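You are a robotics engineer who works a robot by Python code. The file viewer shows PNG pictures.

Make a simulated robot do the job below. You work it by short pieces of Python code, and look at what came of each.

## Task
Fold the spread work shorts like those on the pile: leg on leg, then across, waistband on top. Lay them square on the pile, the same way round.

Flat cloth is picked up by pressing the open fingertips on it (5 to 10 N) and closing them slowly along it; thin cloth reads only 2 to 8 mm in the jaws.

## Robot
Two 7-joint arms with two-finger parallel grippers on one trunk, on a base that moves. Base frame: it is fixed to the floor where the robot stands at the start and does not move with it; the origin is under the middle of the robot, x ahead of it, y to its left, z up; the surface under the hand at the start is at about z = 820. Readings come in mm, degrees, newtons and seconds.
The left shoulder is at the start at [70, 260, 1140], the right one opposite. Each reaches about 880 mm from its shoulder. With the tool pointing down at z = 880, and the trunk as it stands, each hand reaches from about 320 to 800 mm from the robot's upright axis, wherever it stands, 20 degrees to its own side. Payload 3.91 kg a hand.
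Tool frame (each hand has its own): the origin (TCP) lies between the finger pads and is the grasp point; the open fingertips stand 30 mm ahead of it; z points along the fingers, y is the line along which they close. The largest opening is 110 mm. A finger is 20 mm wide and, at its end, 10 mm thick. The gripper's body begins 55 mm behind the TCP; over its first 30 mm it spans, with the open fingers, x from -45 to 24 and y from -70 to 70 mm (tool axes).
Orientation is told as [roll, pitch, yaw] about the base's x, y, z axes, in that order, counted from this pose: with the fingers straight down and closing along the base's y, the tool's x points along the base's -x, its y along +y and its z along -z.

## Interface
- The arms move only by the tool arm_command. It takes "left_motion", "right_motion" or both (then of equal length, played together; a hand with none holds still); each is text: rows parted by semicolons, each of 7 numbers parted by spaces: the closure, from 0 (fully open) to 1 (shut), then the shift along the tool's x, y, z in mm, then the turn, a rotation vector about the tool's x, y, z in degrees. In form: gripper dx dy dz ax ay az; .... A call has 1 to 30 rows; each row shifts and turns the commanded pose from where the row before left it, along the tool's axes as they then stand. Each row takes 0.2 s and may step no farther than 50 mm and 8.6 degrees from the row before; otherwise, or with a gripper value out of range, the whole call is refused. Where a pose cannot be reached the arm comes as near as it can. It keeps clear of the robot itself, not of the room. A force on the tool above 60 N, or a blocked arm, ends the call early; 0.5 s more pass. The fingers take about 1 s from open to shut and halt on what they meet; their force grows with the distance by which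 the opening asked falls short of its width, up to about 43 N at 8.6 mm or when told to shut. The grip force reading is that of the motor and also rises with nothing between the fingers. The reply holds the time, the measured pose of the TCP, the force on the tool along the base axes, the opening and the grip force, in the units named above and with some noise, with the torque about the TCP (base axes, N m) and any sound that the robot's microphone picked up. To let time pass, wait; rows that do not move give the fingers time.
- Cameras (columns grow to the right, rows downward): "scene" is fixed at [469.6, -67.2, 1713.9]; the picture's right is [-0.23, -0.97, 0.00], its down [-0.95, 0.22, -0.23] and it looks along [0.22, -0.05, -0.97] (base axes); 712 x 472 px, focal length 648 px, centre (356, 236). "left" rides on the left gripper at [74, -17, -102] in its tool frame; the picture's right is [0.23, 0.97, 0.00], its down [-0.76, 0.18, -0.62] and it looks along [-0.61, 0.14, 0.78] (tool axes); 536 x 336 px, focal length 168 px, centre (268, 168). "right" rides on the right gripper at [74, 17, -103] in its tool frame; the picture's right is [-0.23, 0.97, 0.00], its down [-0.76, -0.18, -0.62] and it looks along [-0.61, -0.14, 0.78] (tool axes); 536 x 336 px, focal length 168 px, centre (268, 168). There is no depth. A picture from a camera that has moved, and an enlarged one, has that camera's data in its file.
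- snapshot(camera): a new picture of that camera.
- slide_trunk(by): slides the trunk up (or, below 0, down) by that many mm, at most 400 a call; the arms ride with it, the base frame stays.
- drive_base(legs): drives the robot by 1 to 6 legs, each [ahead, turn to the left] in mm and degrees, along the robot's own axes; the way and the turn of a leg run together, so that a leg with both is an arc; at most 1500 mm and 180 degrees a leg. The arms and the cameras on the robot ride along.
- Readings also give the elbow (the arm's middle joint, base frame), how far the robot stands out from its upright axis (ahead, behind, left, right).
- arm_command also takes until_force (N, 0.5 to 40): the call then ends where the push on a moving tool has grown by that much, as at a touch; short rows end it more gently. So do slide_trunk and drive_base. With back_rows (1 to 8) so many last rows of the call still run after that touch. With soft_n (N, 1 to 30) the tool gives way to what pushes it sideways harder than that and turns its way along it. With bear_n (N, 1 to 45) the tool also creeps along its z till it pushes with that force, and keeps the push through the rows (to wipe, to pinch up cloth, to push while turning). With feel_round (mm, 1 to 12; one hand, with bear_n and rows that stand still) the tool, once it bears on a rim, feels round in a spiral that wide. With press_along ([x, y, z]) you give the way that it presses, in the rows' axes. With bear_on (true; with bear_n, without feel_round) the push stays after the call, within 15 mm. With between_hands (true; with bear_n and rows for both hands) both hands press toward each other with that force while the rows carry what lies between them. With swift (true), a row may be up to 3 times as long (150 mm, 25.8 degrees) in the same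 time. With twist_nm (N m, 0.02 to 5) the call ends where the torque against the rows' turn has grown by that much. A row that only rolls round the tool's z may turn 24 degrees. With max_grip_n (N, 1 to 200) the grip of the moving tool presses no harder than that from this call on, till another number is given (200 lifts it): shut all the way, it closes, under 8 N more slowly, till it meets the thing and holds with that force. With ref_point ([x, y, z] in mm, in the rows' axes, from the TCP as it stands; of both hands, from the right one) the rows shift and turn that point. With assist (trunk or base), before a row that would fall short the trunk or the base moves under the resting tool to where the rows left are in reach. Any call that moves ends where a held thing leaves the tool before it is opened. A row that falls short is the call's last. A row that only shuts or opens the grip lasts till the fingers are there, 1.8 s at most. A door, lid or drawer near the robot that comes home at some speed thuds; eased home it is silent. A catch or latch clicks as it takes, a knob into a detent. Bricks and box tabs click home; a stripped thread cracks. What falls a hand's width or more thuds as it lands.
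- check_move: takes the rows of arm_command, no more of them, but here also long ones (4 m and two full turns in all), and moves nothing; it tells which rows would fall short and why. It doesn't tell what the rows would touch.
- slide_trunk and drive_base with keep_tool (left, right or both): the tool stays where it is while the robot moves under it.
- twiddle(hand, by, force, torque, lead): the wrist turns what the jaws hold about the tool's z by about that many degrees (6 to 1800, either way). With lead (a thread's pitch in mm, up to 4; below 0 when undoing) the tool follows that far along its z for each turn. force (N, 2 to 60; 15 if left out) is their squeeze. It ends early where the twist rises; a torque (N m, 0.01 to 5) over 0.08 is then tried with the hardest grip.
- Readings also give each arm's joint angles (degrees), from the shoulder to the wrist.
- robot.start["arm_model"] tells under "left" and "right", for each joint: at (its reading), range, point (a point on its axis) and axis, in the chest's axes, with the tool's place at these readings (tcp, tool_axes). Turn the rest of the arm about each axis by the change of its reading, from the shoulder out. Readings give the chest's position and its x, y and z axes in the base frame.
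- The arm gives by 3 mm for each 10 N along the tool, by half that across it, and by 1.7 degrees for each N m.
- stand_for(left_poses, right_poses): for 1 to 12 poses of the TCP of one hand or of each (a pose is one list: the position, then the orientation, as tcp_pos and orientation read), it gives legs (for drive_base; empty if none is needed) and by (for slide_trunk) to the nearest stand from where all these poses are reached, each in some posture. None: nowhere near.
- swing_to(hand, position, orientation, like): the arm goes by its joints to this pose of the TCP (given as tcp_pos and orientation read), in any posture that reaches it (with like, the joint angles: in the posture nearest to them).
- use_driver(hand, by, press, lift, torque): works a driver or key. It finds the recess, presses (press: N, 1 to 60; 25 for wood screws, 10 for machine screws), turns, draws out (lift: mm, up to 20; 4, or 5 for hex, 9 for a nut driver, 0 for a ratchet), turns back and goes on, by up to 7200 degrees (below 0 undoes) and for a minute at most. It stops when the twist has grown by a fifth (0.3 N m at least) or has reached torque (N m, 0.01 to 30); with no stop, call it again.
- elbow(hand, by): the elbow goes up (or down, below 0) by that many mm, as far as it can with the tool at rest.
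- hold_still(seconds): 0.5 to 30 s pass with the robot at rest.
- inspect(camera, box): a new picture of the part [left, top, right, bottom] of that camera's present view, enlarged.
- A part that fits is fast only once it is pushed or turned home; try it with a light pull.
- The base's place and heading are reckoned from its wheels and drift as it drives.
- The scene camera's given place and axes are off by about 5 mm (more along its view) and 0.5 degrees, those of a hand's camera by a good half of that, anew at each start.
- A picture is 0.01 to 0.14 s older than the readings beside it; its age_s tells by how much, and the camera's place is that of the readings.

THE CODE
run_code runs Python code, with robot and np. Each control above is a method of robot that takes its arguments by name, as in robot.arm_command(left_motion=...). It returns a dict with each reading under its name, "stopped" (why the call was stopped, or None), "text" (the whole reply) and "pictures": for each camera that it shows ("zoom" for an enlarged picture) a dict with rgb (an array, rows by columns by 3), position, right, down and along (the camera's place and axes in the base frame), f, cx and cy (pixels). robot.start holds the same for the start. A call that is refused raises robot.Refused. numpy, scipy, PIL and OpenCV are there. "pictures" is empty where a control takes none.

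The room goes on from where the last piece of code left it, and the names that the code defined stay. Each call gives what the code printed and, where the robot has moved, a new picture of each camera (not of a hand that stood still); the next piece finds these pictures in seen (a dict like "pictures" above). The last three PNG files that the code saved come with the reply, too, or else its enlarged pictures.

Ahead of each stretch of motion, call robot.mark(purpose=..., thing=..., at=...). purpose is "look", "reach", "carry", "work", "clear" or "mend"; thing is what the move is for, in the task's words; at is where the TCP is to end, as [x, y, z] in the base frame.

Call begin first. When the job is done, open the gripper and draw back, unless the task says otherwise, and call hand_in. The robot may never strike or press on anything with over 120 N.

Request:
begin()

```text
The code runs in /workdir/runs/start0.
clock: 0.0
left_tcp_pos: [450.6, 81.6, 1162.7]
left_orientation: [-0.1, 0.0, 0.1]
left_wrist_force: [0.0, 0.0, 0.0]
left_wrist_torque: [0.0, 0.0, 0.0]
left_gripper_width: 110.0
left_gripper_force: 0.0
left_joint angles: [152.4, 6.1, -127.8, 103.0, -46.2, 54.2, -172.4]
left_elbow: [263.0, 276.0, 1467.0]
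right_tcp_pos: [423.9, -312.9, 1112.7]
right_orientation: [0.1, 0.1, 0.1]
right_wrist_force: [0.0, 0.0, 0.0]
right_wrist_torque: [0.0, 0.0, 0.0]
right_gripper_width: 110.0
right_gripper_force: 0.0
right_joint angles: [-22.0, 146.6, 35.7, 120.6, -57.6, 41.8, 162.4]
right_elbow: [215.0, -453.0, 1433.0]
trunk travel left (down, up): [-650.0, 290.0]
robot x, y, heading: [-2.6, -1.6, 0.1]
stands out: [500.0, 280.0, 350.0, 530.0]
chest position: [0.2, -0.1, 1139.9]
chest axes: [[1.0, 0.0, -0.0001], [0.0, 1.0, 0.0001], [0.0001, -0.0001, 1.0]]
at 0 s; pictures: scene, right, left
```

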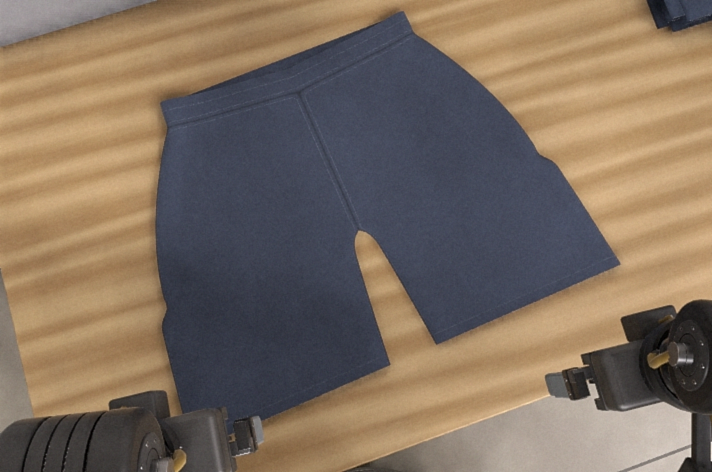

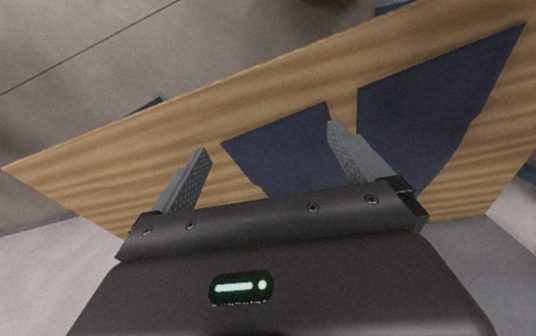

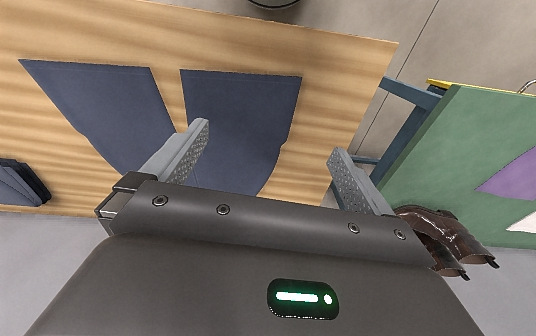

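```python
import numpy as np, cv2
from PIL import Image
S=robot.start
print(S.keys())
for k,p in S['pictures'].items():
    print(k,{a:(np.round(b,3).tolist() if a!='rgb' else b.shape) for a,b in p.items() if not isinstance(b,str)})
def ray(p,u,v):
    d=np.array(p['along'])+np.array(p['right'])*(u-p['cx'])/p['f']+np.array(p['down'])*(v-p['cy'])/p['f']
    return np.array(p['position'],float),d
def bp(p,u,v,z=820):
    o,d=ray(p,u,v); return o+d*(z-o[2])/d[2]
def proj(p,P):
    q=np.array(P,float)-np.array(p['position']); w=q@np.array(p['along'])
    return np.array([p['cx']+p['f']*(q@np.array(p['right']))/w,p['cy']+p['f']*(q@np.array(p['down']))/w])
sc=S['pictures']['scene']
for n,(u,v) in dict(wL=(161,102),wR=(403,11),crotch=(360,231),hemLi=(390,364),hemRi=(437,344),hemRo=(620,264),notchL=(163,318),notchR=(543,155),pile1=(657,28),pile2=(672,32),pile3=(711,22),tabL=(0,265),tab=(35,415),tabN=(345,470),tabN2=(550,396),tabF=(0,47),tabF2=(150,2)).items():
    print(n,bp(sc,u,v).round(0))
r=robot.inspect(camera='scene',box=[592,0,712,80])
r=robot.inspect(camera='left',box=[0,130,120,230])
print(S['arm_model'])
```

```text
dict_keys(['stopped', 'text', 'clock', 'left_tcp_pos', 'left_orientation', 'left_wrist_force', 'left_wrist_torque', 'left_gripper_width', 'left_gripper_force', 'left_joint angles', 'left_elbow', 'right_tcp_pos', 'right_orientation', 'right_wrist_force', 'right_wrist_torque', 'right_gripper_width', 'right_gripper_force', 'right_joint angles', 'right_elbow', 'trunk travel left (down, up)', 'robot x, y, heading', 'stands out', 'chest position', 'chest axes', 'pictures', 'arm_model'])
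scene {'position': [469.6, -67.2, 1713.9], 'right': [-0.225, -0.974, 0.0], 'down': [-0.949, 0.219, -0.227], 'along': [0.221, -0.051, -0.974], 'f': 648.4, 'cx': 356.0, 'cy': 236.0, 'age_s': 0.106, 'rgb': (472, 712, 3)}
right {'position': [350.3, -296.8, 1216.2], 'right': [0.226, 0.974, 0.002], 'down': [0.764, -0.178, 0.62], 'along': [0.605, -0.139, -0.784], 'f': 168.1, 'cx': 268.0, 'cy': 168.0, 'age_s': 0.114, 'rgb': (336, 536, 3)}
left {'position': [376.9, 63.4, 1266.5], 'right': [-0.23, 0.973, -0.001], 'down': [0.761, 0.18, 0.623], 'along': [0.606, 0.142, -0.782], 'f': 168.1, 'cx': 268.0, 'cy': 168.0, 'age_s': 0.111, 'rgb': (336, 536, 3)}
wL [938. 122. 820.]
wR [1003. -265.  820.]
crotch [ 679. -121.  820.]
hemLi [ 489. -119.  820.]
hemRi [ 501. -188.  820.]
hemRo [ 550. -466.  820.]
notchL [620. 170. 820.]
notchR [ 730. -407.  820.]
pile1 [ 888. -637.  820.]
pile2 [ 876. -657.  820.]
pile3 [ 879. -721.  820.]
tabL [745. 381. 820.]
tab [531. 357. 820.]
tabN [370. -30. 820.]
tabN2 [ 400. -318.  820.]
tabF [1082.  346.  820.]
tabF2 [1106.  112.  820.]
{'left': {'at': [152.37, 6.05, -127.85, 103.04, -46.17, 54.15, -172.43], 'range': [[-66.0, 170.0], [-23.0, 147.0], [-147.0, 147.0], [2.0, 144.0], [-84.0, 84.0], [-115.0, 115.0], [-172.0, 172.0]], 'point': [[69.8, 187.9, 0.1], [69.8, 260.3, 0.1], [122.2, 272.3, 100.1], [262.3, 275.9, 326.9], [387.8, 90.5, 258.4], [450.2, 82.3, 213.0], [450.2, 82.2, 158.0]], 'axis': [[0.0, -1.0, 0.0001], [-0.8861, 0.0001, 0.4636], [-0.461, -0.1055, -0.8811], [0.6697, 0.6101, -0.4234], [-0.5804, 0.0743, -0.8109], [0.1295, 0.9916, -0.0019], [-0.0003, 0.0019, 1.0]], 'slides': [False, False, False, False, False, False, False], 'tcp': [450.2, 81.9, 23.0], 'tool_axes': [[-1.0, -0.0022, -0.0003], [-0.0022, 1.0, -0.0019], [0.0003, -0.0019, -1.0]]}, 'right':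 {'at': [-21.97, 146.65, 35.7, 120.56, -57.63, 41.76, 162.43], 'range': [[-66.0, 170.0], [-23.0, 147.0], [-147.0, 147.0], [2.0, 144.0], [-84.0, 84.0], [-115.0, 115.0], [-172.0, 172.0]], 'point': [[69.8, -187.7, 0.1], [69.8, -260.0, 0.1], [105.3, -322.4, 88.1], [215.1, -452.9, 293.1], [374.9, -297.6, 221.0], [424.0, -313.0, 163.0], [423.9, -312.9, 108.0]], 'axis': [[0.0, -1.0, 0.0001], [-0.9274, 0.0, 0.374], [0.3124, -0.5497, 0.7747], [-0.3742, 0.6784, 0.6323], [0.7129, -0.2255, 0.664], [0.3005, 0.9538, 0.0013], [-0.0023, 0.0021, -1.0]], 'slides': [False, False, False, False, False, False, False], 'tcp': [423.5, -312.6, -27.0], 'tool_axes': [[-1.0, -0.0014, 0.0023], [-0.0014, 1.0, 0.0021], [-0.0023, 0.0021, -1.0]]}}
at 0 s; pictures: 002_zoom.png, 003_zoom.png
```

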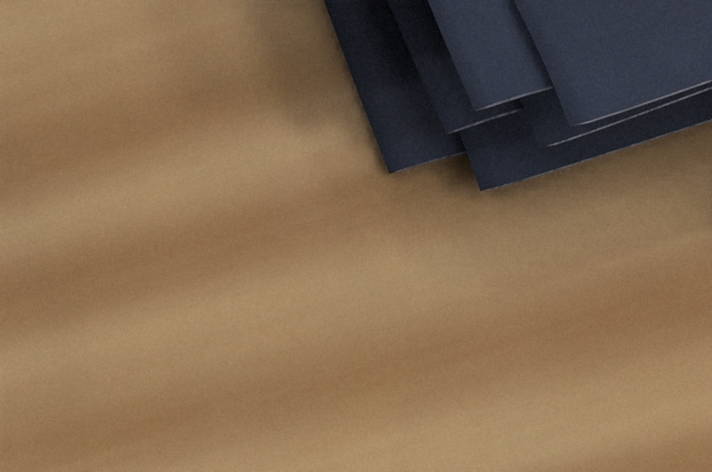

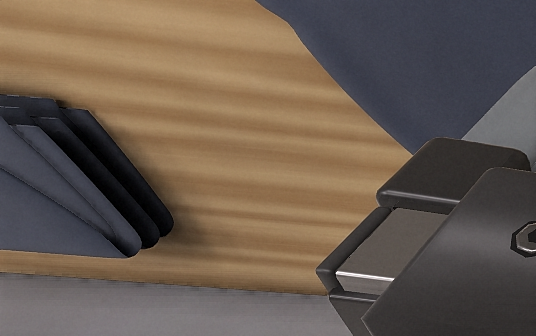

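```python
def enh(im,gain=2.5,gamma=0.8):
    return (255*np.clip(im.astype(float)/255*gain,0,1)**gamma).astype(np.uint8)
def ortho(p,x0,x1,y0,y1,z=820,s=1.0):
    # picture: up = +x, left = +y
    xs=np.arange(x1,x0,-1/s); ys=np.arange(y1,y0,-1/s)
    X,Y=np.meshgrid(xs,ys,indexing='ij')
    Q=np.stack([X,Y,np.full_like(X,z)],-1)-np.array(p['position'])
    w=Q@np.array(p['along']); w=np.where(w>1,w,1e-3)
    u=p['cx']+p['f']*(Q@np.array(p['right']))/w; v=p['cy']+p['f']*(Q@np.array(p['down']))/w
    im=cv2.remap(np.ascontiguousarray(p['rgb']),(u-0.5).astype(np.float32),(v-0.5).astype(np.float32),cv2.INTER_CUBIC)
    return im
def grid(im,x0,x1,y0,y1,s=1.0,step=100):
    im=im.copy()
    for x in range(int(np.ceil(x0/step)*step),int(x1),step):
        r=int((x1-x)*s); cv2.line(im,(0,r),(12,r),(255,255,0),1); cv2.putText(im,str(x),(14,r+4),0,0.4,(255,255,0),1)
        for y in range(int(np.ceil(y0/step)*step),int(y1),step):
            c=int((y1-y)*s); cv2.drawMarker(im,(c,r),(255,255,0),cv2.MARKER_CROSS,6,1)
    for y in range(int(np.ceil(y0/step)*step),int(y1),step):
        c=int((y1-y)*s); cv2.putText(im,str(y),(c-15,12),0,0.4,(255,255,0),1)
    return im
def save(im,n): Image.fromarray(im).save(n)
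z=robot.inspect(camera='left',box=[0,140,90,215])['pictures']['zoom']
save(enh(z['rgb']),'a.png')
B=(750,1250,-1000,-500)
save(grid(enh(ortho(z,*B,z=860,s=1.6),2),*B,s=1.6),'b.png')
B=(300,1250,-900,450)
save(grid(ortho(sc,*B,z=820,s=0.9),*B,s=0.9),'c.png')
L=S['pictures']['left'];R=S['pictures']['right']
print(bp(L,275,8,0),bp(L,275,8,300),proj(R,[1000,-800,850]))
for uv in [(19,59),(150,67),(180,69),(302,77),(398,43)]: print(bp(L,*uv))
for uv in [(221,143),(326,101),(358,88),(524,22),(2,168)]: print(bp(R,*uv))
```

```text
[259.05090684  73.36247106   0.        ] [286.96620723  71.00262794 300.        ] [190.87035238 248.43383893]
[ 547.50783035 -470.70538041  820.        ]
[ 496.63611102 -187.58431298  820.        ]
[ 484.98355363 -120.79249077  820.        ]
[435.79026423 159.55152385 820.        ]
[327.69753559 335.81314032 820.        ]
[ 543.66521831 -470.52763749  820.        ]
[ 495.71978749 -193.58686245  820.        ]
[ 483.403778   -124.94354553  820.        ]
[436.01170885 153.33592397 820.        ]
[  474.70512968 -1142.4754957    820.        ]
at 0 s; pictures: a.png, b.png, c.png
```

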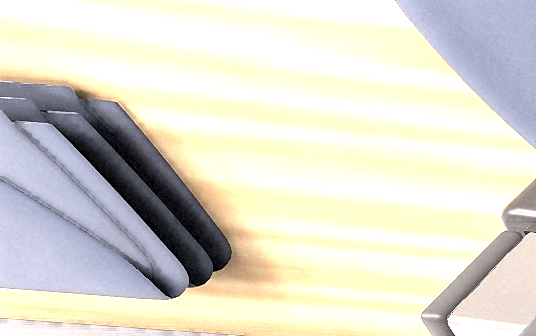

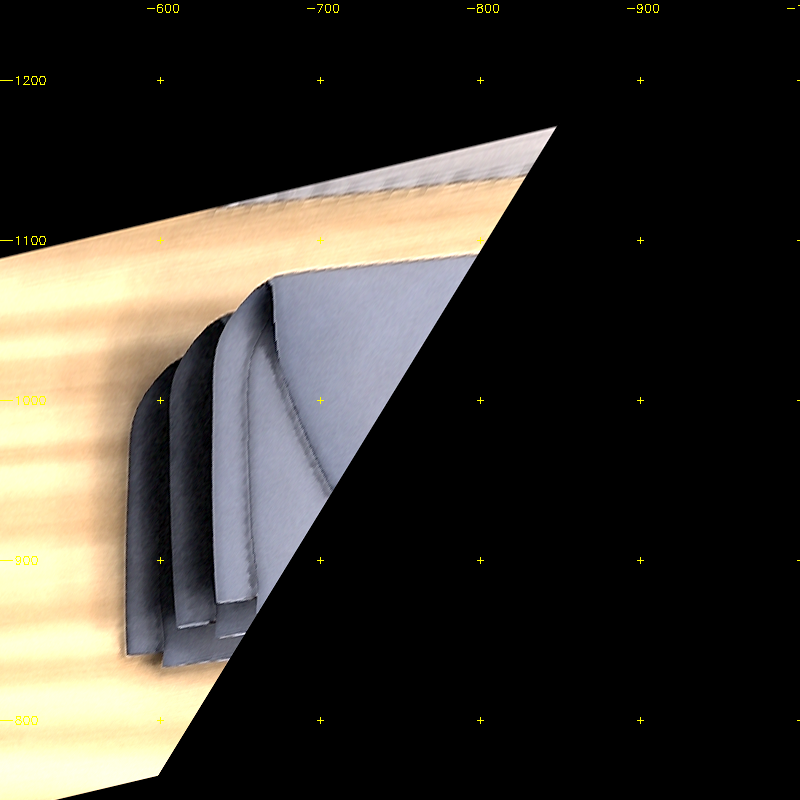

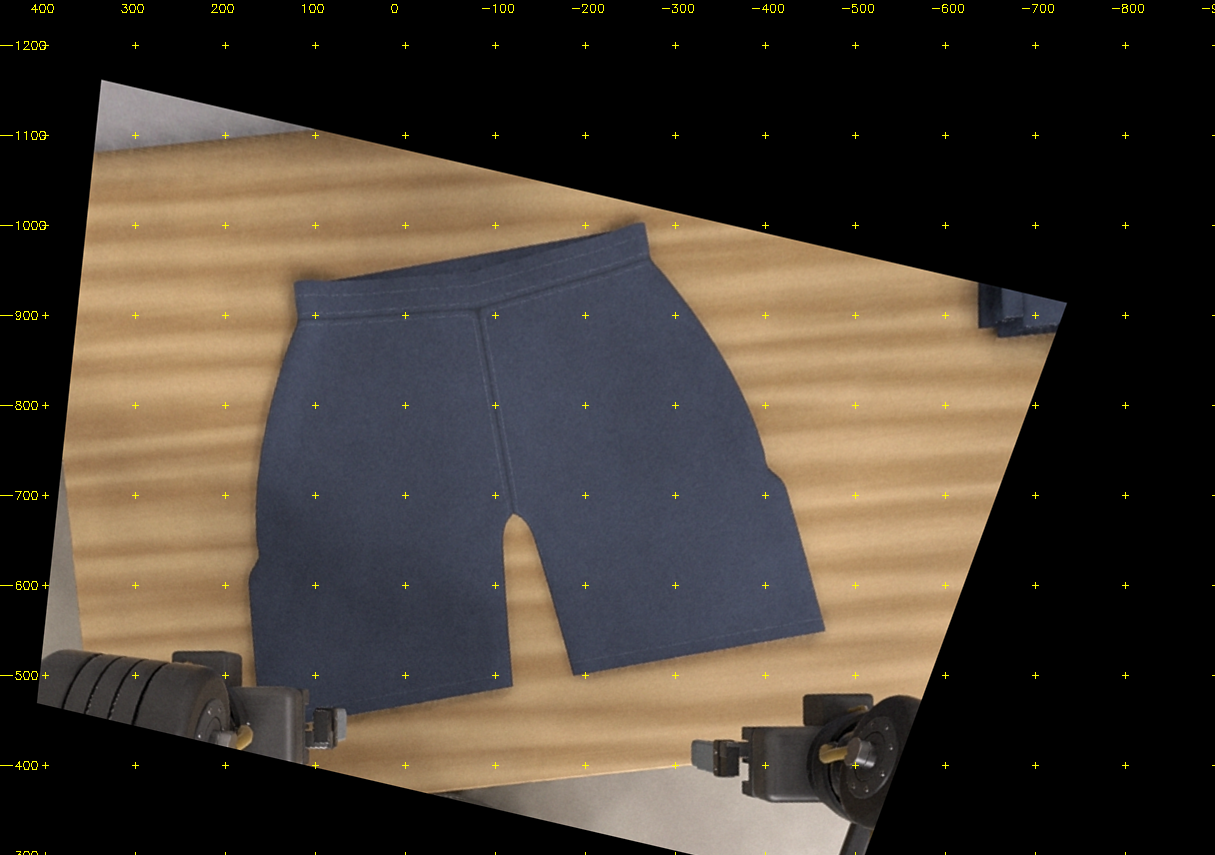

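```python
a=robot.inspect(camera='right',box=[100,0,420,140])['pictures']['zoom']
b=robot.inspect(camera='left',box=[200,0,536,210])['pictures']['zoom']
c=robot.inspect(camera='scene',box=[140,0,440,200])['pictures']['zoom']
save(enh(a['rgb'],1.5),'a.png');save(b['rgb'],'b.png');save(enh(c['rgb'],1.8),'c.png')
print(bp(R,160,98,0),bp(R,130,112,0),bp(R,378,8,0),bp(R,410,2,0),bp(R,325,5,0),bp(R,325,5,300))
print([m for m in dir(robot) if not m.startswith('_')])
```

```text
[  515.22282652 -1101.15076615     0.        ] [  552.28053845 -1374.02159216     0.        ] [373.05053773 295.23890672   0.        ] [386.43267031 453.20009954   0.        ] [298.32536245  23.35293835   0.        ] [311.14594399 -55.61917274 300.        ]
['Refused', 'start']
at 0 s; pictures: a.png, b.png, c.png
```

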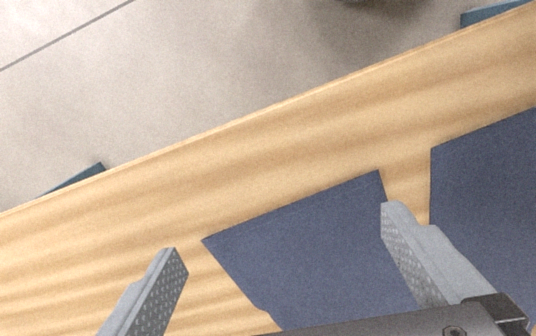

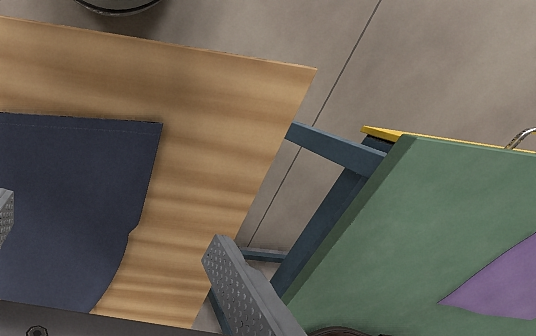

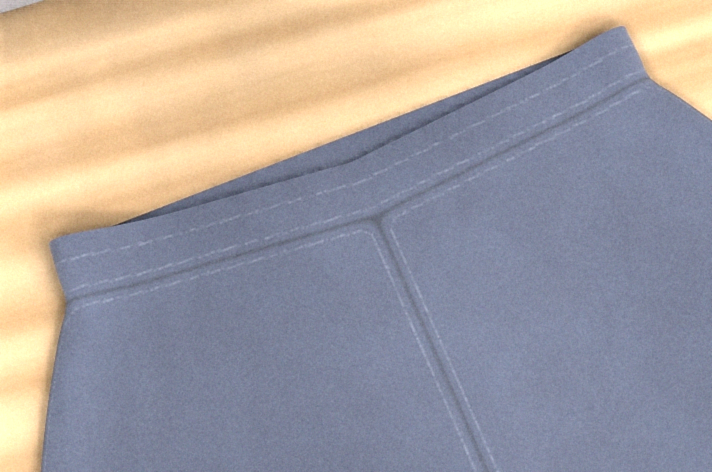

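```python
from scipy.spatial.transform import Rotation as Rot, Slerp
R0=np.diag([-1.,1,-1])
def o2R(o): return Rot.from_euler('xyz',o,degrees=True).as_matrix()@R0
def R2o(Rm): return Rot.from_matrix(Rm@R0.T).as_euler('xyz',degrees=True)
def Rz(a): return Rot.from_euler('z',a,degrees=True).as_matrix()
def Ry(a): return Rot.from_euler('y',a,degrees=True).as_matrix()
def Rx(a): return Rot.from_euler('x',a,degrees=True).as_matrix()
last=dict(S)
def pose(h): return np.array(last[h+'_tcp_pos'],float),o2R(last[h+'_orientation'])
def rows_from(p,Rm,seq):
    out=[]
    for g,q,Q in seq:
        d=Rm.T@(np.array(q)-p); a=Rot.from_matrix(Rm.T@Q).as_rotvec(degrees=True)
        out.append('%.3f %.2f %.2f %.2f %.3f %.3f %.3f'%(g,*d,*a)); p=np.array(q,float);Rm=Q
    return '; '.join(out)
def chk(**kw):
    m={h+'_motion':rows_from(*pose(h),s) for h,s in kw.items()}
    try: return robot.check_move(**m)['text']
    except robot.Refused as e: return 'REF '+str(e)
print(chk(left=[(0,[916,107,850],R0)]))
print(chk(right=[(0,[400,-200,800],R0)]+[(0,[400-20*i,-200+10*i,800],R0) for i in range(1,20)]))
print(robot.stand_for(left_poses=[[980,-257,850,0,0,0],[916,107,850,0,0,0]],right_poses=[[566,-446,850,0,0,0],[463,145,850,0,0,0]])['text'])
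print(robot.stand_for(right_poses=[[980,-257,850,0,0,0],[916,107,850,0,0,0]],left_poses=[[566,-446,850,0,0,0],[463,145,850,0,0,0]])['text'])
print(robot.stand_for(left_poses=[[1000,-700,920,0,0,0]],right_poses=[[1000,-900,920,0,0,0]])['text'])
```

```text
left hand would fall short: row 1 (row 1: joint 3, 7 at its end (1 is at the shoulder); short by 457.0 mm and 0.0 degrees; no clear posture reaches the last pose from here; it does with the base 300.0 mm ahead and 0.0 to the left; with assist the robot looks for a place from which the rows are in reach)
right hand would fall short: row 1, 2, 3, 4, 5, 6, 7, 8, 9, 10, 11, 12, 13, 14, 15, 16, 17, 18, 19, 20 (row 1: joint 7 at its end (1 is at the shoulder); short by 246.0 mm and 0.0 degrees; no clear posture reaches the last pose from here; it does with the base -100.0 mm ahead and 0.0 to the left and the trunk moved by 150.0; with assist the robot looks for a place from which the rows are in reach)
legs: None
by: None
legs: None
by: None
legs: [[0.0, -56.3], [811.2, 0.0], [0.0, 56.3]]
by: 0.0
at 0 s; pictures: scene
```

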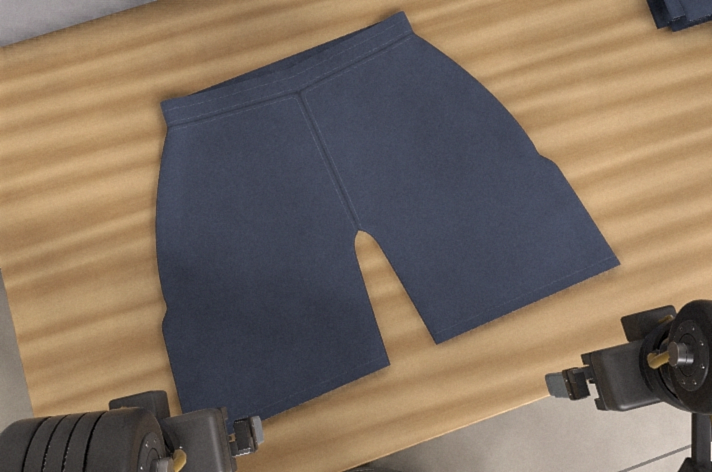

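```python
from scipy.optimize import least_squares
AM=S['arm_model']
def rodr(a,t):
    K=np.array([[0,-a[2],a[1]],[a[2],0,-a[0]],[-a[1],a[0],0]]); return np.eye(3)+np.sin(t)*K+(1-np.cos(t))*K@K
M={}
for h in AM:
    m=AM[h]; ax=np.array(m['axis']); ax/=np.linalg.norm(ax,axis=1)[:,None]
    U,_,Vt=np.linalg.svd(np.array(m['tool_axes']).T)
    M[h]=dict(at=np.array(m['at']),rng=np.array(m['range']),pt=np.array(m['point']),ax=ax,tcp=np.array(m['tcp']),R=U@Vt)
def fk(h,q):
    m=M[h]; Rm=np.eye(3); t=np.zeros(3); pts=[];axs=[]
    for i in range(7):
        pts.append(Rm@m['pt'][i]+t); axs.append(Rm@m['ax'][i])
        r=rodr(m['ax'][i],np.radians(q[i]-m['at'][i]))
        t=t+Rm@(m['pt'][i]-r@m['pt'][i]); Rm=Rm@r
    return Rm@m['tcp']+t,Rm@m['R'],np.array(pts),np.array(axs)
def ik(h,p,Rm,q0,it=60,marg=2):
    m=M[h]; q=np.array(q0,float); lo=m['rng'][:,0]+marg; hi=m['rng'][:,1]-marg; q=np.clip(q,lo,hi)
    for k in range(it):
        pp,RR,pts,axs=fk(h,q)
        e=np.r_[p-pp,200*Rot.from_matrix(Rm@RR.T).as_rotvec()]
        if np.linalg.norm(e)<0.3: break
        J=np.vstack([np.cross(axs,pp-pts).T,200*axs.T])
        free=np.ones(7,bool)
        for _ in range(3):
            Jf=J*free
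            dq=np.degrees(Jf.T@np.linalg.solve(Jf@Jf.T+400*np.eye(6),e))
            bad=((q<=lo+1e-6)&(dq<0))|((q>=hi-1e-6)&(dq>0))
            if not (bad&free).any(): break
            free&=~bad
        dq*=min(1,15/max(1e-9,np.abs(dq).max()))
        q=np.clip(q+dq,lo,hi)
    return q,np.linalg.norm(e)
for h in M:
    p,Rm,pts,axs=fk(h,np.zeros(7)); print(h,p.round(0),pts.round(0).tolist(),axs.round(2).tolist())
RN=o2R([0,0,170])
for z in (800,900,1000):
  seq=[(0,[450,-250,1000],o2R([0,0,85])),(0,[450,-200,z],o2R([0,0,170]))]+[(0,[420-20*i,-50,z],RN) for i in range(0,18)]
  print(z,chk(right=seq))
```

```text
left [  70.  260. -878.] [[70.0, 188.0, 0.0], [70.0, 260.0, 0.0], [70.0, 260.0, -113.0], [101.0, 260.0, -378.0], [70.0, 260.0, -610.0], [70.0, 260.0, -688.0], [70.0, 260.0, -743.0]] [[0.0, -1.0, 0.0], [1.0, 0.0, 0.0], [-0.0, 0.0, 1.0], [0.0, -1.0, 0.0], [1.0, 0.0, 0.0], [0.0, -1.0, 0.0], [-0.0, 0.0, 1.0]]
right [  70. -260. -878.] [[70.0, -188.0, 0.0], [70.0, -260.0, 0.0], [70.0, -260.0, -113.0], [101.0, -260.0, -378.0], [70.0, -260.0, -610.0], [70.0, -260.0, -688.0], [70.0, -260.0, -743.0]] [[0.0, -1.0, 0.0], [-1.0, -0.0, -0.0], [0.0, -0.0, -1.0], [0.0, -1.0, 0.0], [-1.0, -0.0, -0.0], [0.0, -1.0, 0.0], [0.0, -0.0, -1.0]]
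800 right hand would fall short: row 2, 3, 4, 5, 6, 7, 8, 9, 10, 11, 12, 13, 14, 15, 16, 17, 18, 19, 20 (row 2: joint 1, 2 at its end (1 is at the shoulder); short by 121.0 mm and 49.0 degrees; the last pose is in reach with the trunk moved by 150.0 mm; with assist the robot looks for a place from which the rows are in reach)
900 right hand would fall short: row 2, 3, 4, 5, 6, 7, 8, 9, 10, 11, 12, 13, 14, 15, 16, 17, 18, 19, 20 (row 2: joint 1, 2 at its end (1 is at the shoulder); short by 46.0 mm and 35.0 degrees; the last pose is in reach with the trunk moved by 250.0 mm; with assist the robot looks for a place from which the rows are in reach)
1000 right hand would fall short: row 2, 3, 4, 5, 6, 7, 8, 9, 10, 11, 12, 13, 14, 15, 16, 17, 18, 19, 20 (row 2: joint 1, 2, 5 at its end (1 is at the shoulder); short by 12.0 mm and 17.0 degrees; no clear posture reaches the last pose from here; it does with the base -200.0 mm ahead and 0.0 to the left; with assist the robot looks for a place from which the rows are in reach)
at 0 s; pictures: scene
```

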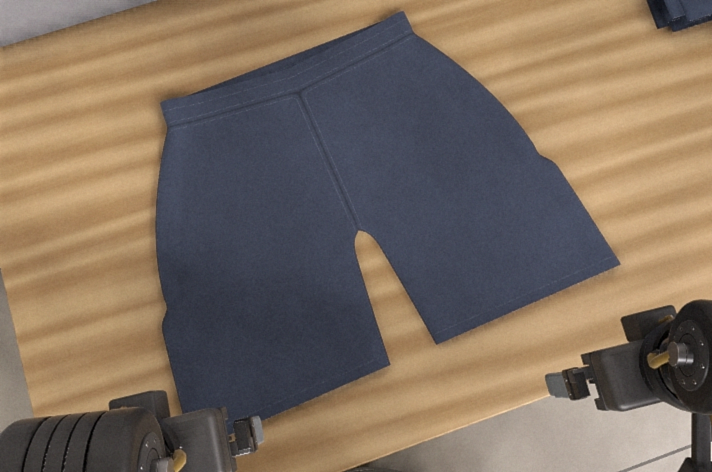

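```python
TH=9.9; C0=np.array([677.,-122.,0])
def uv(u,v,z=0): return C0+Rz(TH)@np.array([u,v,0])+np.array([0,0,z])
def touv(P): return Rz(-TH)@(np.array(P,float)-C0)
def tool(yaw,fwd=0,side=0,cam_far=True):
    # fingers down, leaning forward (along yaw) by fwd, pointing to the left by side
    return Rz(yaw)@Rx(side)@Ry(-fwd)@(Rz(180) if cam_far else np.eye(3))@R0
def tcp_from_tip(tip,Rm): return np.array(tip,float)-30*Rm[:,2]
def to_chest(p,Rm,st):
    bx,by,ps,cz=st; A=Rz(-ps); return A@(np.array(p)-np.array([bx,by,cz])),A@Rm
def segd(p1,q1,p2,q2):
    t=np.linspace(0,1,9)[:,None]; a=p1+(q1-p1)*t; d=q2-p2
    s=np.clip(((a-p2)@d)/(d@d+1e-9),0,1)[:,None]
    return np.linalg.norm(a-(p2+s*d),axis=1).min()
def caps(h,q):
    p,Rm,pts,_=fk(h,q)
    return [(pts[1],pts[3],55),(pts[3],pts[4],48),(pts[4],pts[5],45),(pts[5],p-70*Rm[:,2],45),(p-70*Rm[:,2]-55*Rm[:,1],p-70*Rm[:,2]+55*Rm[:,1],35),(p-70*Rm[:,2],p+20*Rm[:,2],20),(p-105*Rm[:,2],p-105*Rm[:,2]+74*Rm[:,0],28)]
def armclear(ql,qr):
    return min(segd(a,b,c,d)-r-s for a,b,r in caps('left',ql) for c,d,s in caps('right',qr))
def bodyclear(h,q):
    out=1e9
    for a,b,r in caps(h,q)[1:]:
        P=a+(b-a)*np.linspace(0,1,6)[:,None]
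        d=np.maximum(np.maximum(np.array([-150,-190,-200])-P,P-np.array([140,190,120])),0)
        out=min(out,np.linalg.norm(d,axis=1).min()-r)
    return out
def jm(h,q): r=M[h]['rng']; return np.minimum(q-r[:,0],r[:,1]-q).min()
rng=np.random.default_rng(0)
def sols(h,p,Rm,n=14):
    out=[]
    for i in range(n):
        r=M[h]['rng']; q0=r[:,0]+(r[:,1]-r[:,0])*(0.15+0.7*rng.random(7))
        q,e=ik(h,p,Rm,q0,it=40)
        if e<1: out.append(q)
    return out
def report(st,tl,Rl,tr,Rr):
    L_=sols('left',*to_chest(tcp_from_tip(tl,Rl),Rl,st)); R_=sols('right',*to_chest(tcp_from_tip(tr,Rr),Rr,st))
    if not L_ or not R_: return 'none L%d R%d'%(len(L_),len(R_))
    best=max(((min(armclear(a,b),bodyclear('left',a),bodyclear('right',b),8*jm('left',a),8*jm('right',b)),a,b) for a in L_ for b in R_),key=lambda t:t[0])
    s,a,b=best
    return '%.0f arm %.0f body %.0f L%s R%s'%(s,armclear(a,b),bodyclear('right',b),a.round(0),b.round(0))
import time;t0=time.time()
for au,av in [(-480,200),(-480,270),(-520,250)]:
  A=uv(au,av)
  print('axis',A.round(0))
  for cz in (1140,1240):
    for ps in (-40,-55):
        print(' start',cz,ps,report((A[0],A[1],TH+ps,cz),uv(268,-165,822),tool(TH,30),uv(-160,-285,822),tool(TH,0)))
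    for ps in (-15,0,):
        print(' end',cz,ps,report((A[0],A[1],TH+ps,cz),uv(268,160,835),tool(TH,30),uv(-160,280,835),tool(TH,0)))
print(time.time()-t0)
```

```text
axis [170.  -8.   0.]
 start 1140 -40 113 arm 172 body 286 L[  67.   -9.  -25.   26.   25.  -75. -144.] R[ 102.   18. -118.   91.  -66.   11.  -57.]
 start 1140 -55 140 arm 205 body 252 L[ 52.  16. -12.  63. -36. -96. -92.] R[ 101.   -6. -120.   69.  -64.   21.  -69.]
 end 1140 -15 none L5 R0
 end 1140 0 -1 arm -1 body 123 L[  66.  -14.  -37.   40.  -42.  -72. -102.] R[ 110.  -19. -111.  112.  -57.    8.   40.]
 start 1240 -40 none L0 R4
 start 1240 -55 63 arm 205 body 250 L[ 77.  18. -95.  34. -64. -28. -21.] R[  81.   -6. -102.   52.  -76.   -1.  -86.]
 end 1240 -15 none L10 R0
 end 1240 0 -53 arm -53 body 135 L[  55.  -21.  -29.   32.   11.  -63. -154.] R[  80.  -16. -103.  101.  -82.  -12.   27.]
axis [158.  61.   0.]
 start 1140 -40 none L0 R4
 start 1140 -55 46 arm 204 body 247 L[ 72.  12. -36.  27. -44. -74. -74.] R[ 105.   -9. -141.   60.  -46.   38.  -68.]
 end 1140 -15 27 arm 49 body 113 L[ 80.  -1. -72.  42. -73. -44. -45.] R[ 103.  -20. -103.  110.  -70.    5.   24.]
 end 1140 0 none L0 R4
 start 1240 -40 none L0 R6
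 start 1240 -55 68 arm 204 body 164 L[  67.    4.  -31.   10.   -4.  -61. -108.] R[  45.  -14.  -19.   56.   16. -103.  132.]
 end 1240 -15 26 arm 38 body 121 L[ 60.  -1. -47.  44. -42. -66. -85.] R[  85.  -20. -109.  102.  -75.   -8.   16.]
 end 1240 0 none L0 R5
axis [122.  35.   0.]
 start 1140 -40 none L0 R5
 start 1140 -55 38 arm 205 body 234 L[ 71.  14. -32.  26. -33. -73. -88.] R[  94.  -18. -126.   28.  -74.   34.  -94.]
 end 1140 -15 19 arm 19 body 148 L[ 68.  -1. -36.  41. -52. -71. -88.] R[ 95. -20. -96.  97. -81.   3.  13.]
 end 1140 0 none L0 R4
 start 1240 -40 none L0 R5
 start 1240 -55 none L0 R10
 end 1240 -15 3 arm 3 body 155 L[ 64.  -2. -47.  31. -35. -58. -96.] R[  81.  -21. -104.   89.  -79.   -8.    5.]
 end 1240 0 none L0 R3
7.087276220321655
at 0 s; pictures: none, as the robot has not moved
```

```python
t0=time.time()
for au,av in [(-480,220),(-510,220),(-450,260)]:
  A=uv(au,av)
  print('axis',A.round(0))
  for cz in (1170,):
    for ps in (-45,-55):
      for fw in (15,30):
        print(' start',ps,fw,report((A[0],A[1],TH+ps,cz),uv(268,-165,822),tool(TH,fw),uv(-160,-285,822),tool(TH,0)))
    for ps in (-35,-25,-15,-5):
      for sd in (15,35):
        print(' end',ps,sd,report((A[0],A[1],TH+ps,cz),uv(268,150,835),tool(TH,30),uv(-160,270,835),tool(TH,0,sd)))
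print(time.time()-t0, tool(0,30)[:,2],tool(0,0,30)[:,2])
```

```text
axis [166.  12.   0.]
 start -45 15 none L0 R2
 start -45 30 115 arm 205 body 280 L[  65.    2.  -32.   32.  -14.  -77. -104.] R[  95.   12. -113.   78.  -70.   10.  -68.]
 start -55 15 16 arm 257 body 257 L[ 80.  13. -34.   4. -53. -60. -76.] R[ 88.  -4. -98.  54. -82.   3. -87.]
 start -55 30 16 arm 165 body 257 L[ 80. -15.  85.  44.  58.   6. 118.] R[ 88.  -4. -98.  54. -82.   3. -87.]
 end -35 15 none L10 R0
 end -35 35 58 arm 159 body 71 L[ 85.  38. -96.  86. -77. -33.  -8.] R[ 62. -15. -80.  98. -76. -15. -21.]
 end -25 15 17 arm 107 body 86 L[ 76.  22. -74.  69. -81. -44. -26.] R[ 80. -21. -91. 101. -79. -10.   4.]
 end -25 35 101 arm 184 body 101 L[ 101.   14. -132.   77.  -53.  -11.   -0.] R[ 76.  -6. -95. 110. -56. -12.  -7.]
 end -15 15 28 arm 99 body 116 L[ 83.   6. -90.  53. -69. -32. -33.] R[ 80. -13. -90. 110. -80. -13.  15.]
 end -15 35 126 arm 168 body 126 L[  91.    3. -113.   57.  -61.  -15.  -19.] R[ 71.   3. -88. 118. -63. -20.  -1.]
 end -5 15 61 arm 61 body 133 L[ 78. -12. -71.  27. -59. -42. -64.] R[  99.   -8. -111.  120.  -53.  -11.   30.]
 end -5 35 87 arm 87 body 137 L[ 68. -10. -46.  37. -49. -65. -87.] R[ 75.  11. -94. 127. -57. -25.   8.]
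axis [137.   7.   0.]
 start -45 15 none L0 R8
 start -45 30 none L0 R4
 start -55 15 74 arm 257 body 243 L[  70.   14.  -12.   20.  -26.  -78. -107.] R[ 100.  -14. -136.   56.  -52.   33.  -68.]
 start -55 30 55 arm 149 body 246 L[  58.    6.  -16.   39.   44.  -77. -164.] R[  90.  -12. -109.   42.  -77.   14.  -90.]
 end -35 15 none L11 R0
 end -35 35 55 arm 161 body 98 L[  88.   36. -102.   79.  -70.  -28.  -14.] R[ 72. -16. -90.  93. -63.  -6. -22.]
 end -25 15 16 arm 93 body 114 L[ 71.  20. -60.  59. -78. -52. -43.] R[ 78. -21. -88.  93. -82. -10.  -3.]
 end -25 35 78 arm 140 body 128 L[ 78.  21. -78.  61. -74. -40. -34.] R[  96.  -12. -117.  106.  -26.   -2.   -1.]
 end -15 15 73 arm 75 body 145 L[  89.    1. -111.   44.  -60.  -12.  -29.] R[  96.  -14. -107.  106.  -57.   -3.   14.]
 end -15 35 130 arm 130 body 155 L[ 81.   3. -84.  40. -65. -32. -46.] R[  84.    2. -104.  113.  -44.  -12.   -1.]
 end -5 15 33 arm 33 body 163 L[ 75. -16. -48.  15. -38. -53. -99.] R[  91.   -4. -102.  115.  -64.  -10.   21.]
 end -5 35 65 arm 82 body 167 L[  73.  -15.  -45.   20.  -36.  -57. -102.] R[ 68.  12. -82. 121. -67. -22.   1.]
axis [189.  57.   0.]
 start -45 15 none L0 R7
 start -45 30 67 arm 204 body 275 L[  73.   -8.  -32.   10.   -3.  -68. -111.] R[ 105.   12. -135.   83.  -50.   19.  -63.]
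 start -55 15 16 arm 223 body 265 L[  63.    4.  -11.   35.   18.  -89. -141.] R[ 88.   2. -98.  55. -82.   3. -91.]
 start -55 30 152 arm 205 body 259 L[ 68.  13. -37.  35. -56. -75. -59.] R[ 100.   -2. -128.   66.  -58.   24.  -74.]
 end -35 15 none L6 R0
 end -35 35 66 arm 185 body 66 L[  94.   29. -113.   88.  -71.  -26.    5.] R[ 70.  -8. -89. 110. -65. -11. -14.]
 end -25 15 54 arm 132 body 75 L[  91.   15. -108.   74.  -70.  -24.   -6.] R[  90.  -16. -101.  114.  -66.   -8.   13.]
 end -25 35 91 arm 184 body 91 L[ 103.    7. -136.   78.  -53.   -9.    8.] R[ 102.  -10. -126.  121.  -15.  -11.    3.]
 end -15 15 94 arm 112 body 98 L[  95.   -4. -122.   59.  -59.  -10.   -8.] R[  98.  -11. -109.  123.  -55.  -11.   25.]
 end -15 35 107 arm 178 body 107 L[  89.   -1. -106.   56.  -67.  -21.  -18.] R[ 74.   9. -94. 128. -58. -22.   3.]
 end -5 15 37 arm 66 body 106 L[ 82. -18. -88.  26. -63. -29. -48.] R[  93.   -3. -106.  131.  -63.  -17.   35.]
 end -5 35 66 arm 91 body 111 L[ 62. -14. -40.  44. -39. -76. -97.] R[  82.   15. -105.  136.  -47.  -29.   11.]
9.081896543502808 [ 0.5        0.        -0.8660254] [ 0.         0.5       -0.8660254]
at 0 s; pictures: none, as the robot has not moved
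```

```python
import re
def lastpose(h,p,Rm):
    t=chk(**{h:[(0,p,Rm)]})
    m=re.search(r'(the last pose[^;]*|no clear posture[^;]*|another posture[^;]*)',t)
    return t if m is None else m.group(1)[:70]
for z in (700,800):
  for x,y in [(120,0),(80,0),(40,0),(0,0),(-40,0),(0,-100),(0,-160),(-60,-160),(-60,-220),(-120,-220)]:
    print(z,x,y,lastpose('right',[x,y,z],o2R([0,0,170])))
```

```text
700 120 0 the last pose is in reach with the trunk moved by 50.0 mm
700 80 0 the last pose is in reach with the trunk moved by 50.0 mm
700 40 0 the last pose is in reach with the trunk moved by 50.0 mm
700 0 0 the last pose is in reach with the trunk moved by 50.0 mm
700 -40 0 no clear posture reaches the last pose from here
700 0 -100 another posture of the arm reaches the last pose
700 0 -160 the last pose is in reach with the trunk moved by 50.0 mm
700 -60 -160 no clear posture reaches the last pose from here
700 -60 -220 the last pose is in reach with the trunk moved by 50.0 mm
700 -120 -220 another posture of the arm reaches the last pose
800 120 0 the last pose is in reach with the trunk moved by 150.0 mm
800 80 0 the last pose is in reach with the trunk moved by 150.0 mm
800 40 0 the last pose is in reach with the trunk moved by 150.0 mm
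800 0 0 the last pose is in reach with the trunk moved by 150.0 mm
800 -40 0 no clear posture reaches the last pose from here
800 0 -100 the last pose is in reach with the trunk moved by 100.0 mm
800 0 -160 the last pose is in reach with the trunk moved by 150.0 mm
800 -60 -160 no clear posture reaches the last pose from here
800 -60 -220 the last pose is in reach with the trunk moved by 150.0 mm
800 -120 -220 the last pose is in reach with the trunk moved by 100.0 mm
at 0 s; pictures: scene
```

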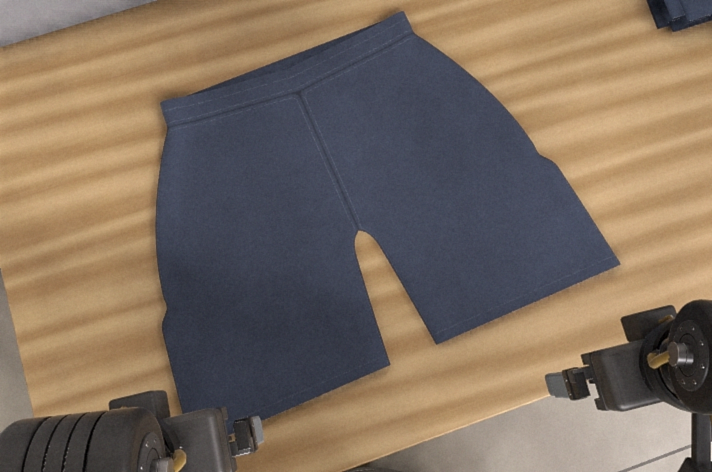

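```python
def moved(p,bx,by,ps):
    q=dict(p); A=Rz(ps)
    q['position']=A@np.array(p['position'])+np.array([bx,by,0])
    for k in ('right','down','along'): q[k]=A@np.array(p[k])
    return q
pc=[[880,-640,880],[900,-960,880],[1130,-950,880],[1110,-660,880]]
for bx,ps in [(90,-5),(90,-10),(180,-10),(180,-15),(180,-20),(180,-35)]:
    print(bx,ps,'L',[proj(moved(L,bx,0,ps),P).round(0).tolist() for P in pc],'R',[proj(moved(R,bx,0,ps),P).round(0).tolist() for P in pc])
for au,av in [(-465,200),(-450,210)]:
  A=uv(au,av)
  print('axis',A.round(0))
  for cz in (1140,1190):
    for ps in (-30,-35,-42):
      print(' start',cz,ps,report((A[0],A[1],TH+ps,cz),uv(268,-165,822),tool(TH,33),uv(-160,-285,822),tool(TH,0)))
    for ps,sd in ((-35,40),(-30,35),(-15,20),(-10,15)):
      print(' end',cz,ps,sd,report((A[0],A[1],TH+ps,cz),uv(268,150,835),tool(TH,33),uv(-160,265,835),tool(TH,0,sd)))
```

```text
90 -5 L [[23.0, 168.0], [-97.0, 161.0], [-20.0, 211.0], [63.0, 215.0]] R [[225.0, 229.0], [155.0, 245.0], [191.0, 268.0], [245.0, 257.0]]
90 -10 L [[61.0, 183.0], [-39.0, 184.0], [25.0, 225.0], [96.0, 225.0]] R [[249.0, 233.0], [183.0, 252.0], [216.0, 272.0], [268.0, 260.0]]
180 -10 L [[38.0, 161.0], [-74.0, 161.0], [4.0, 211.0], [82.0, 211.0]] R [[237.0, 219.0], [167.0, 242.0], [205.0, 264.0], [260.0, 251.0]]
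180 -15 L [[74.0, 176.0], [-20.0, 183.0], [45.0, 224.0], [113.0, 220.0]] R [[260.0, 224.0], [195.0, 248.0], [230.0, 268.0], [283.0, 253.0]]
180 -20 L [[105.0, 187.0], [24.0, 199.0], [80.0, 234.0], [141.0, 227.0]] R [[284.0, 226.0], [220.0, 252.0], [254.0, 270.0], [306.0, 253.0]]
180 -35 L [[184.0, 210.0], [125.0, 231.0], [166.0, 254.0], [214.0, 241.0]] R [[353.0, 228.0], [291.0, 259.0], [324.0, 272.0], [378.0, 250.0]]
axis [185.  -5.   0.]
 start 1140 -30 none L0 R5
 start 1140 -35 64 arm 195 body 303 L[ 75. -13. -41.  12. -18. -66. -98.] R[  97.   29. -107.  100.  -76.    4.  -55.]
 start 1140 -42 none L6 R0
 end 1140 -35 40 53 arm 151 body 53 L[ 101.   37. -118.   98.  -70.  -28.    5.] R[ 73. -14. -90. 106. -58.  -8. -13.]
 end 1140 -30 35 63 arm 153 body 63 L[ 101.   29. -120.   92.  -66.  -25.    3.] R[ 81. -13. -95. 109. -54.  -9.  -3.]
 end 1140 -15 20 81 arm 125 body 98 L[  98.    7. -118.   72.  -61.  -17.   -9.] R[  95.  -13. -100.  116.  -59.   -9.   22.]
 end 1140 -10 15 35 arm 35 body 109 L[ 60.  -2. -31.  60. -69. -82. -74.] R[ 92. -12. -96. 117. -70.  -8.  28.]
 start 1190 -30 none L0 R2
 start 1190 -35 none L0 R8
 start 1190 -42 22 arm 195 body 291 L[ 77.  -5. -67.   8. -48. -48. -59.] R[ 85.  19. -97.  85. -81.  -4. -66.]
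 end 1190 -35 40 63 arm 176 body 63 L[  96.   36. -122.   95.  -64.  -31.    4.] R[  75.  -14. -102.  103.  -45.   -8.  -16.]
 end 1190 -30 35 72 arm 174 body 72 L[ 84.  33. -99.  87. -73. -37.  -8.] R[  80.  -13. -104.  106.  -46.  -10.   -8.]
 end 1190 -15 20 89 arm 126 body 105 L[  92.    6. -119.   68.  -58.  -20.  -11.] R[ 82. -12. -99. 112. -67. -16.  15.]
 end 1190 -10 15 44 arm 98 body 111 L[ 79.   3. -88.  55. -66. -38. -36.] R[ 79. -11. -94. 113. -79. -17.  21.]
axis [198.   8.   0.]
 start 1140 -30 none L0 R6
 start 1140 -35 36 arm 195 body 277 L[ 77. -15. -43.   9. -20. -65. -94.] R[ 116.   21. -142.  105.  -44.   13.  -47.]
 start 1140 -42 123 arm 195 body 274 L[ 80.  -3. -64.  18. -60. -54. -49.] R[ 110.   15. -132.   96.  -52.   15.  -53.]
 end 1140 -35 40 44 arm 154 body 44 L[  99.   36. -115.  100.  -74.  -29.    8.] R[  83.  -13. -100.  111.  -44.   -7.   -7.]
 end 1140 -30 35 55 arm 153 body 55 L[  96.   30. -111.   93.  -74.  -29.    4.] R[ 77. -11. -91. 113. -61. -12.  -2.]
 end 1140 -15 20 63 arm 133 body 86 L[ 86.  10. -92.  70. -76. -34. -19.] R[ 85. -11. -91. 120. -74. -13.  23.]
 end 1140 -10 15 88 arm 105 body 96 L[  93.    0. -110.   65.  -65.  -21.  -15.] R[ 93. -12. -97. 121. -69.  -9.  32.]
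 start 1190 -30 none L0 R7
 start 1190 -35 none L0 R6
 start 1190 -42 140 arm 195 body 293 L[ 66.   1. -44.  32. -35. -73. -77.] R[  95.   20. -115.   91.  -67.    4.  -61.]
 end 1190 -35 40 55 arm 176 body 55 L[ 103.   28. -138.   98.  -55.  -26.   13.] R[ 53. -11. -79. 103. -75. -19. -25.]
 end 1190 -30 35 64 arm 175 body 64 L[  98.   25. -128.   92.  -60.  -26.    7.] R[  77.  -11. -102.  110.  -50.  -13.   -8.]
 end 1190 -15 20 66 arm 137 body 93 L[ 78.  10. -87.  66. -72. -41. -26.] R[ 76. -10. -93. 116. -76. -20.  16.]
 end 1190 -10 15 24 arm 32 body 98 L[  47.   -2.  -34.   70.  -26.  -86. -113.] R[ 77. -11. -93. 117. -81. -18.  25.]
at 0 s; pictures: none, as the robot has not moved
```

```python
def upd(r,show=True):
    global last
    last.update({k:v for k,v in r.items() if k!='pictures'})
    if show:
        print('stopped:',r.get('stopped'))
        for h in ('left','right'):
            if h+'_tcp_pos' in r: print(h,r[h+'_tcp_pos'],r[h+'_orientation'],'F',r[h+'_wrist_force'],'w',r[h+'_gripper_width'],r[h+'_gripper_force'],'q',r[h+'_joint angles'])
        print('base',r.get('robot x, y, heading'),'chest',r.get('chest position'),'t',r.get('clock'))
    return r
robot.mark(purpose='reach',thing='right side of the spread shorts',at=[968,-240,850])
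r=upd(robot.drive_base(legs=[[195,0],[0,-17]]))
print(r['text'])
z=robot.inspect(camera='left',box=[0,150,150,250])['pictures']['zoom']; pz1=z
save(enh(z['rgb'],1.8),'a.png')
B=(750,1250,-1100,-550)
save(grid(enh(ortho(z,*B,z=880,s=1.5),1.8),*B,s=1.5),'b.png')
```

```text
stopped: None
left [653.3, -52.0, 1162.3] [-0.1, 0.0, -16.8] F [0.1, 0.0, 0.4] w 110.0 0.1 q [152.4, 6.1, -127.8, 103.1, -46.2, 54.1, -172.4]
right [512.5, -421.6, 1112.7] [0.1, 0.2, -16.9] F [0.1, 0.1, -0.2] w 110.0 0.1 q [-21.9, 146.6, 35.7, 120.6, -57.6, 41.8, 162.5]
base [198.3, -0.2, -17.1] chest [198.8, 0.9, 1139.9] t 3.2
clock: 3.2
left_tcp_pos: [653.3, -52.0, 1162.3]
left_orientation: [-0.1, 0.0, -16.8]
left_wrist_force: [0.1, 0.0, 0.4]
left_wrist_torque: [-0.01, 0.0, 0.01]
left_gripper_width: 110.0
left_gripper_force: 0.1
left_joint angles: [152.4, 6.1, -127.8, 103.1, -46.2, 54.1, -172.4]
left_elbow: [530.0, 188.0, 1467.0]
right_tcp_pos: [512.5, -421.6, 1112.7]
right_orientation: [0.1, 0.2, -16.9]
right_wrist_force: [0.1, 0.1, -0.2]
right_wrist_torque: [-0.01, 0.01, 0.0]
right_gripper_width: 110.0
right_gripper_force: 0.1
right_joint angles: [-21.9, 146.6, 35.7, 120.6, -57.6, 41.8, 162.5]
right_elbow: [272.0, -495.0, 1433.0]
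trunk travel left (down, up): [-650.0, 290.0]
robot x, y, heading: [198.3, -0.2, -17.1]
stands out: [500.0, 280.0, 350.0, 530.0]
chest position: [198.8, 0.9, 1139.9]
chest axes: [[0.9565, -0.2918, -0.0003], [0.2918, 0.9565, -0.0003], [0.0004, 0.0002, 1.0]]
at 3 s; pictures: scene, right, left, a.png, b.png
```

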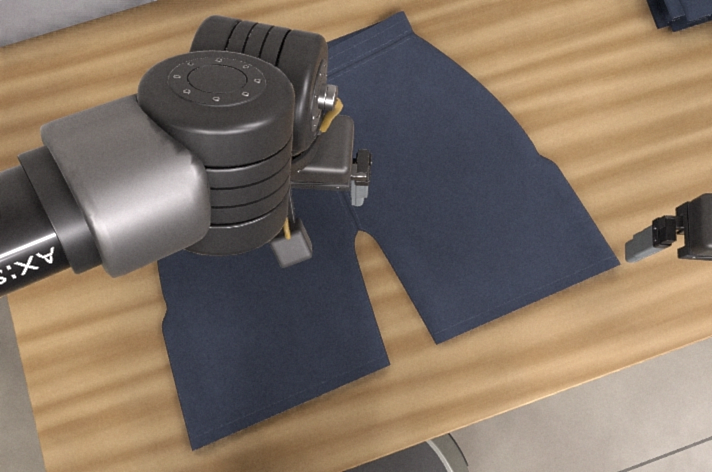

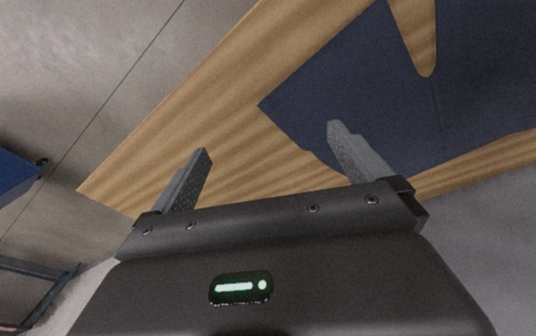

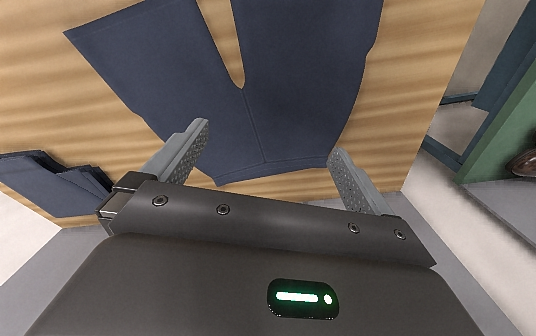

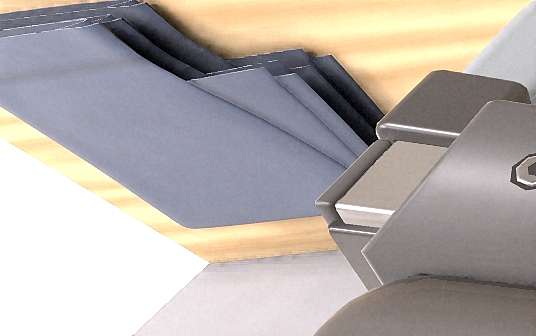

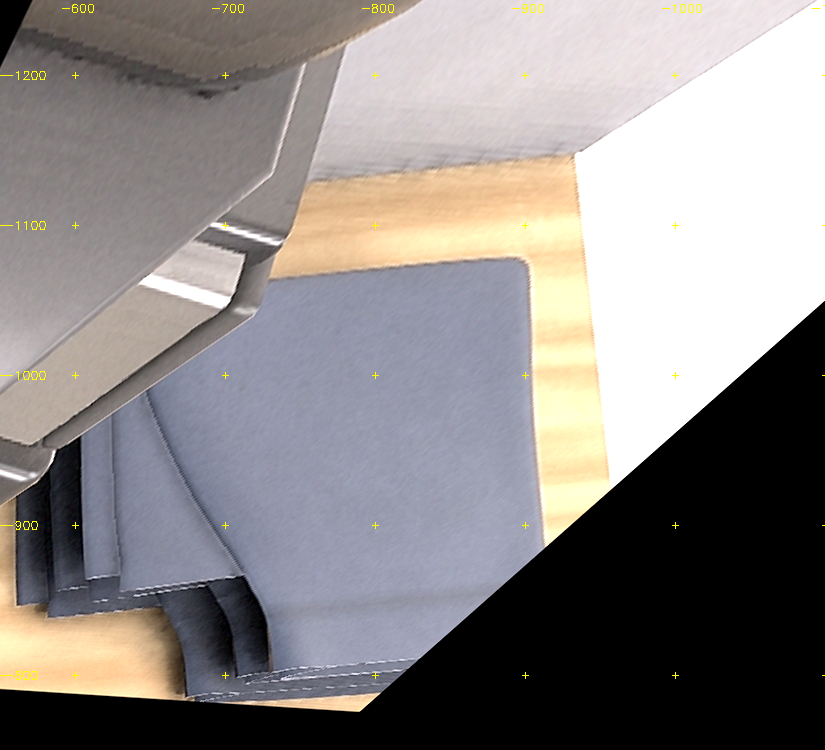

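```python
def tri(rays):
    A=np.zeros((3,3));b=np.zeros(3)
    for o,d in rays:
        d=d/np.linalg.norm(d);P=np.eye(3)-np.outer(d,d);A+=P;b+=P@o
    X=np.linalg.solve(A,b)
    return X.round(1),[round(float(np.linalg.norm(np.cross(X-o,d/np.linalg.norm(d)))),1) for o,d in rays]
def rp(cam,P): o=np.array(cam['position'],float); return o,np.array(P,float)-o
s_=712/120
print('E',tri([ray(sc,592+477/s_,109/s_),ray(pz1,298,74),rp(L,[874,-635,860])]))
print('F',tri([ray(sc,592+572/s_,125/s_),ray(pz1,264,67)]))
print('A',tri([ray(sc,592+390/s_,172/s_),ray(pz1,330,55),rp(L,[840,-579,860])]))
print('B',tri([ray(sc,592+480/s_,190/s_),ray(pz1,303,49),rp(L,[833,-602,860])]))
print('C',tri([ray(sc,592+449/s_,132/s_),rp(L,[858,-610,860])]))
sc2=seen['scene'];L2=seen['left'];R2=seen['right']
for n,(a,b) in dict(hemLo=((193,449),None),).items(): print(n,bp(sc2,*a),touv(bp(sc2,*a)))
print('left cam',bp(L2,63,32),bp(L2,216,186),bp(L2,243,89),bp(L2,264,162))
print('scene',bp(sc,620,264),bp(sc,403,11),bp(sc,360,231),bp(sc,299,94))
print('tri',tri([ray(sc,403,11),ray(L2,216,186)]),tri([ray(sc,620,264.5),ray(L2,63,32),ray(L,19,59),ray(R,221,143),ray(R2,258,105)]))
```

```text
E (array([ 881.9, -642.5,  854.7]), [0.8, 2.3, 2.1])
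F (array([ 869.5, -659.4,  860.2]), [0.4, 0.4])
A (array([ 883.7, -635.9,  823.8]), [1.1, 1.7, 2.2])
B (array([ 872.7, -654.9,  826.5]), [1.0, 2.2, 2.8])
C (array([ 883.1, -643.5,  839.4]), [1.0, 1.0])
hemLo [440.89360371 159.39447265 820.        ] [-184.21071444  317.79787962  820.        ]
left cam [ 546.61284286 -471.06838286  820.        ] [1004.47250408 -269.49585199  820.        ] [ 679.15219409 -117.06814554  820.        ] [905.58820237 -83.11485151 820.        ]
scene [ 550.24293887 -465.63536845  820.        ] [1003.28461636 -264.8877132   820.        ] [ 678.65118879 -121.36616923  820.        ] [903.93856254 -80.33448463 820.        ]
tri (array([ 996.7, -263.9,  829.3]), [1.4, 1.4]) (array([ 546.6, -468.7,  820.3]), [4.4, 1.5, 1.2, 3.4, 1.1])
at 3 s; pictures: none, as the robot has not moved
```

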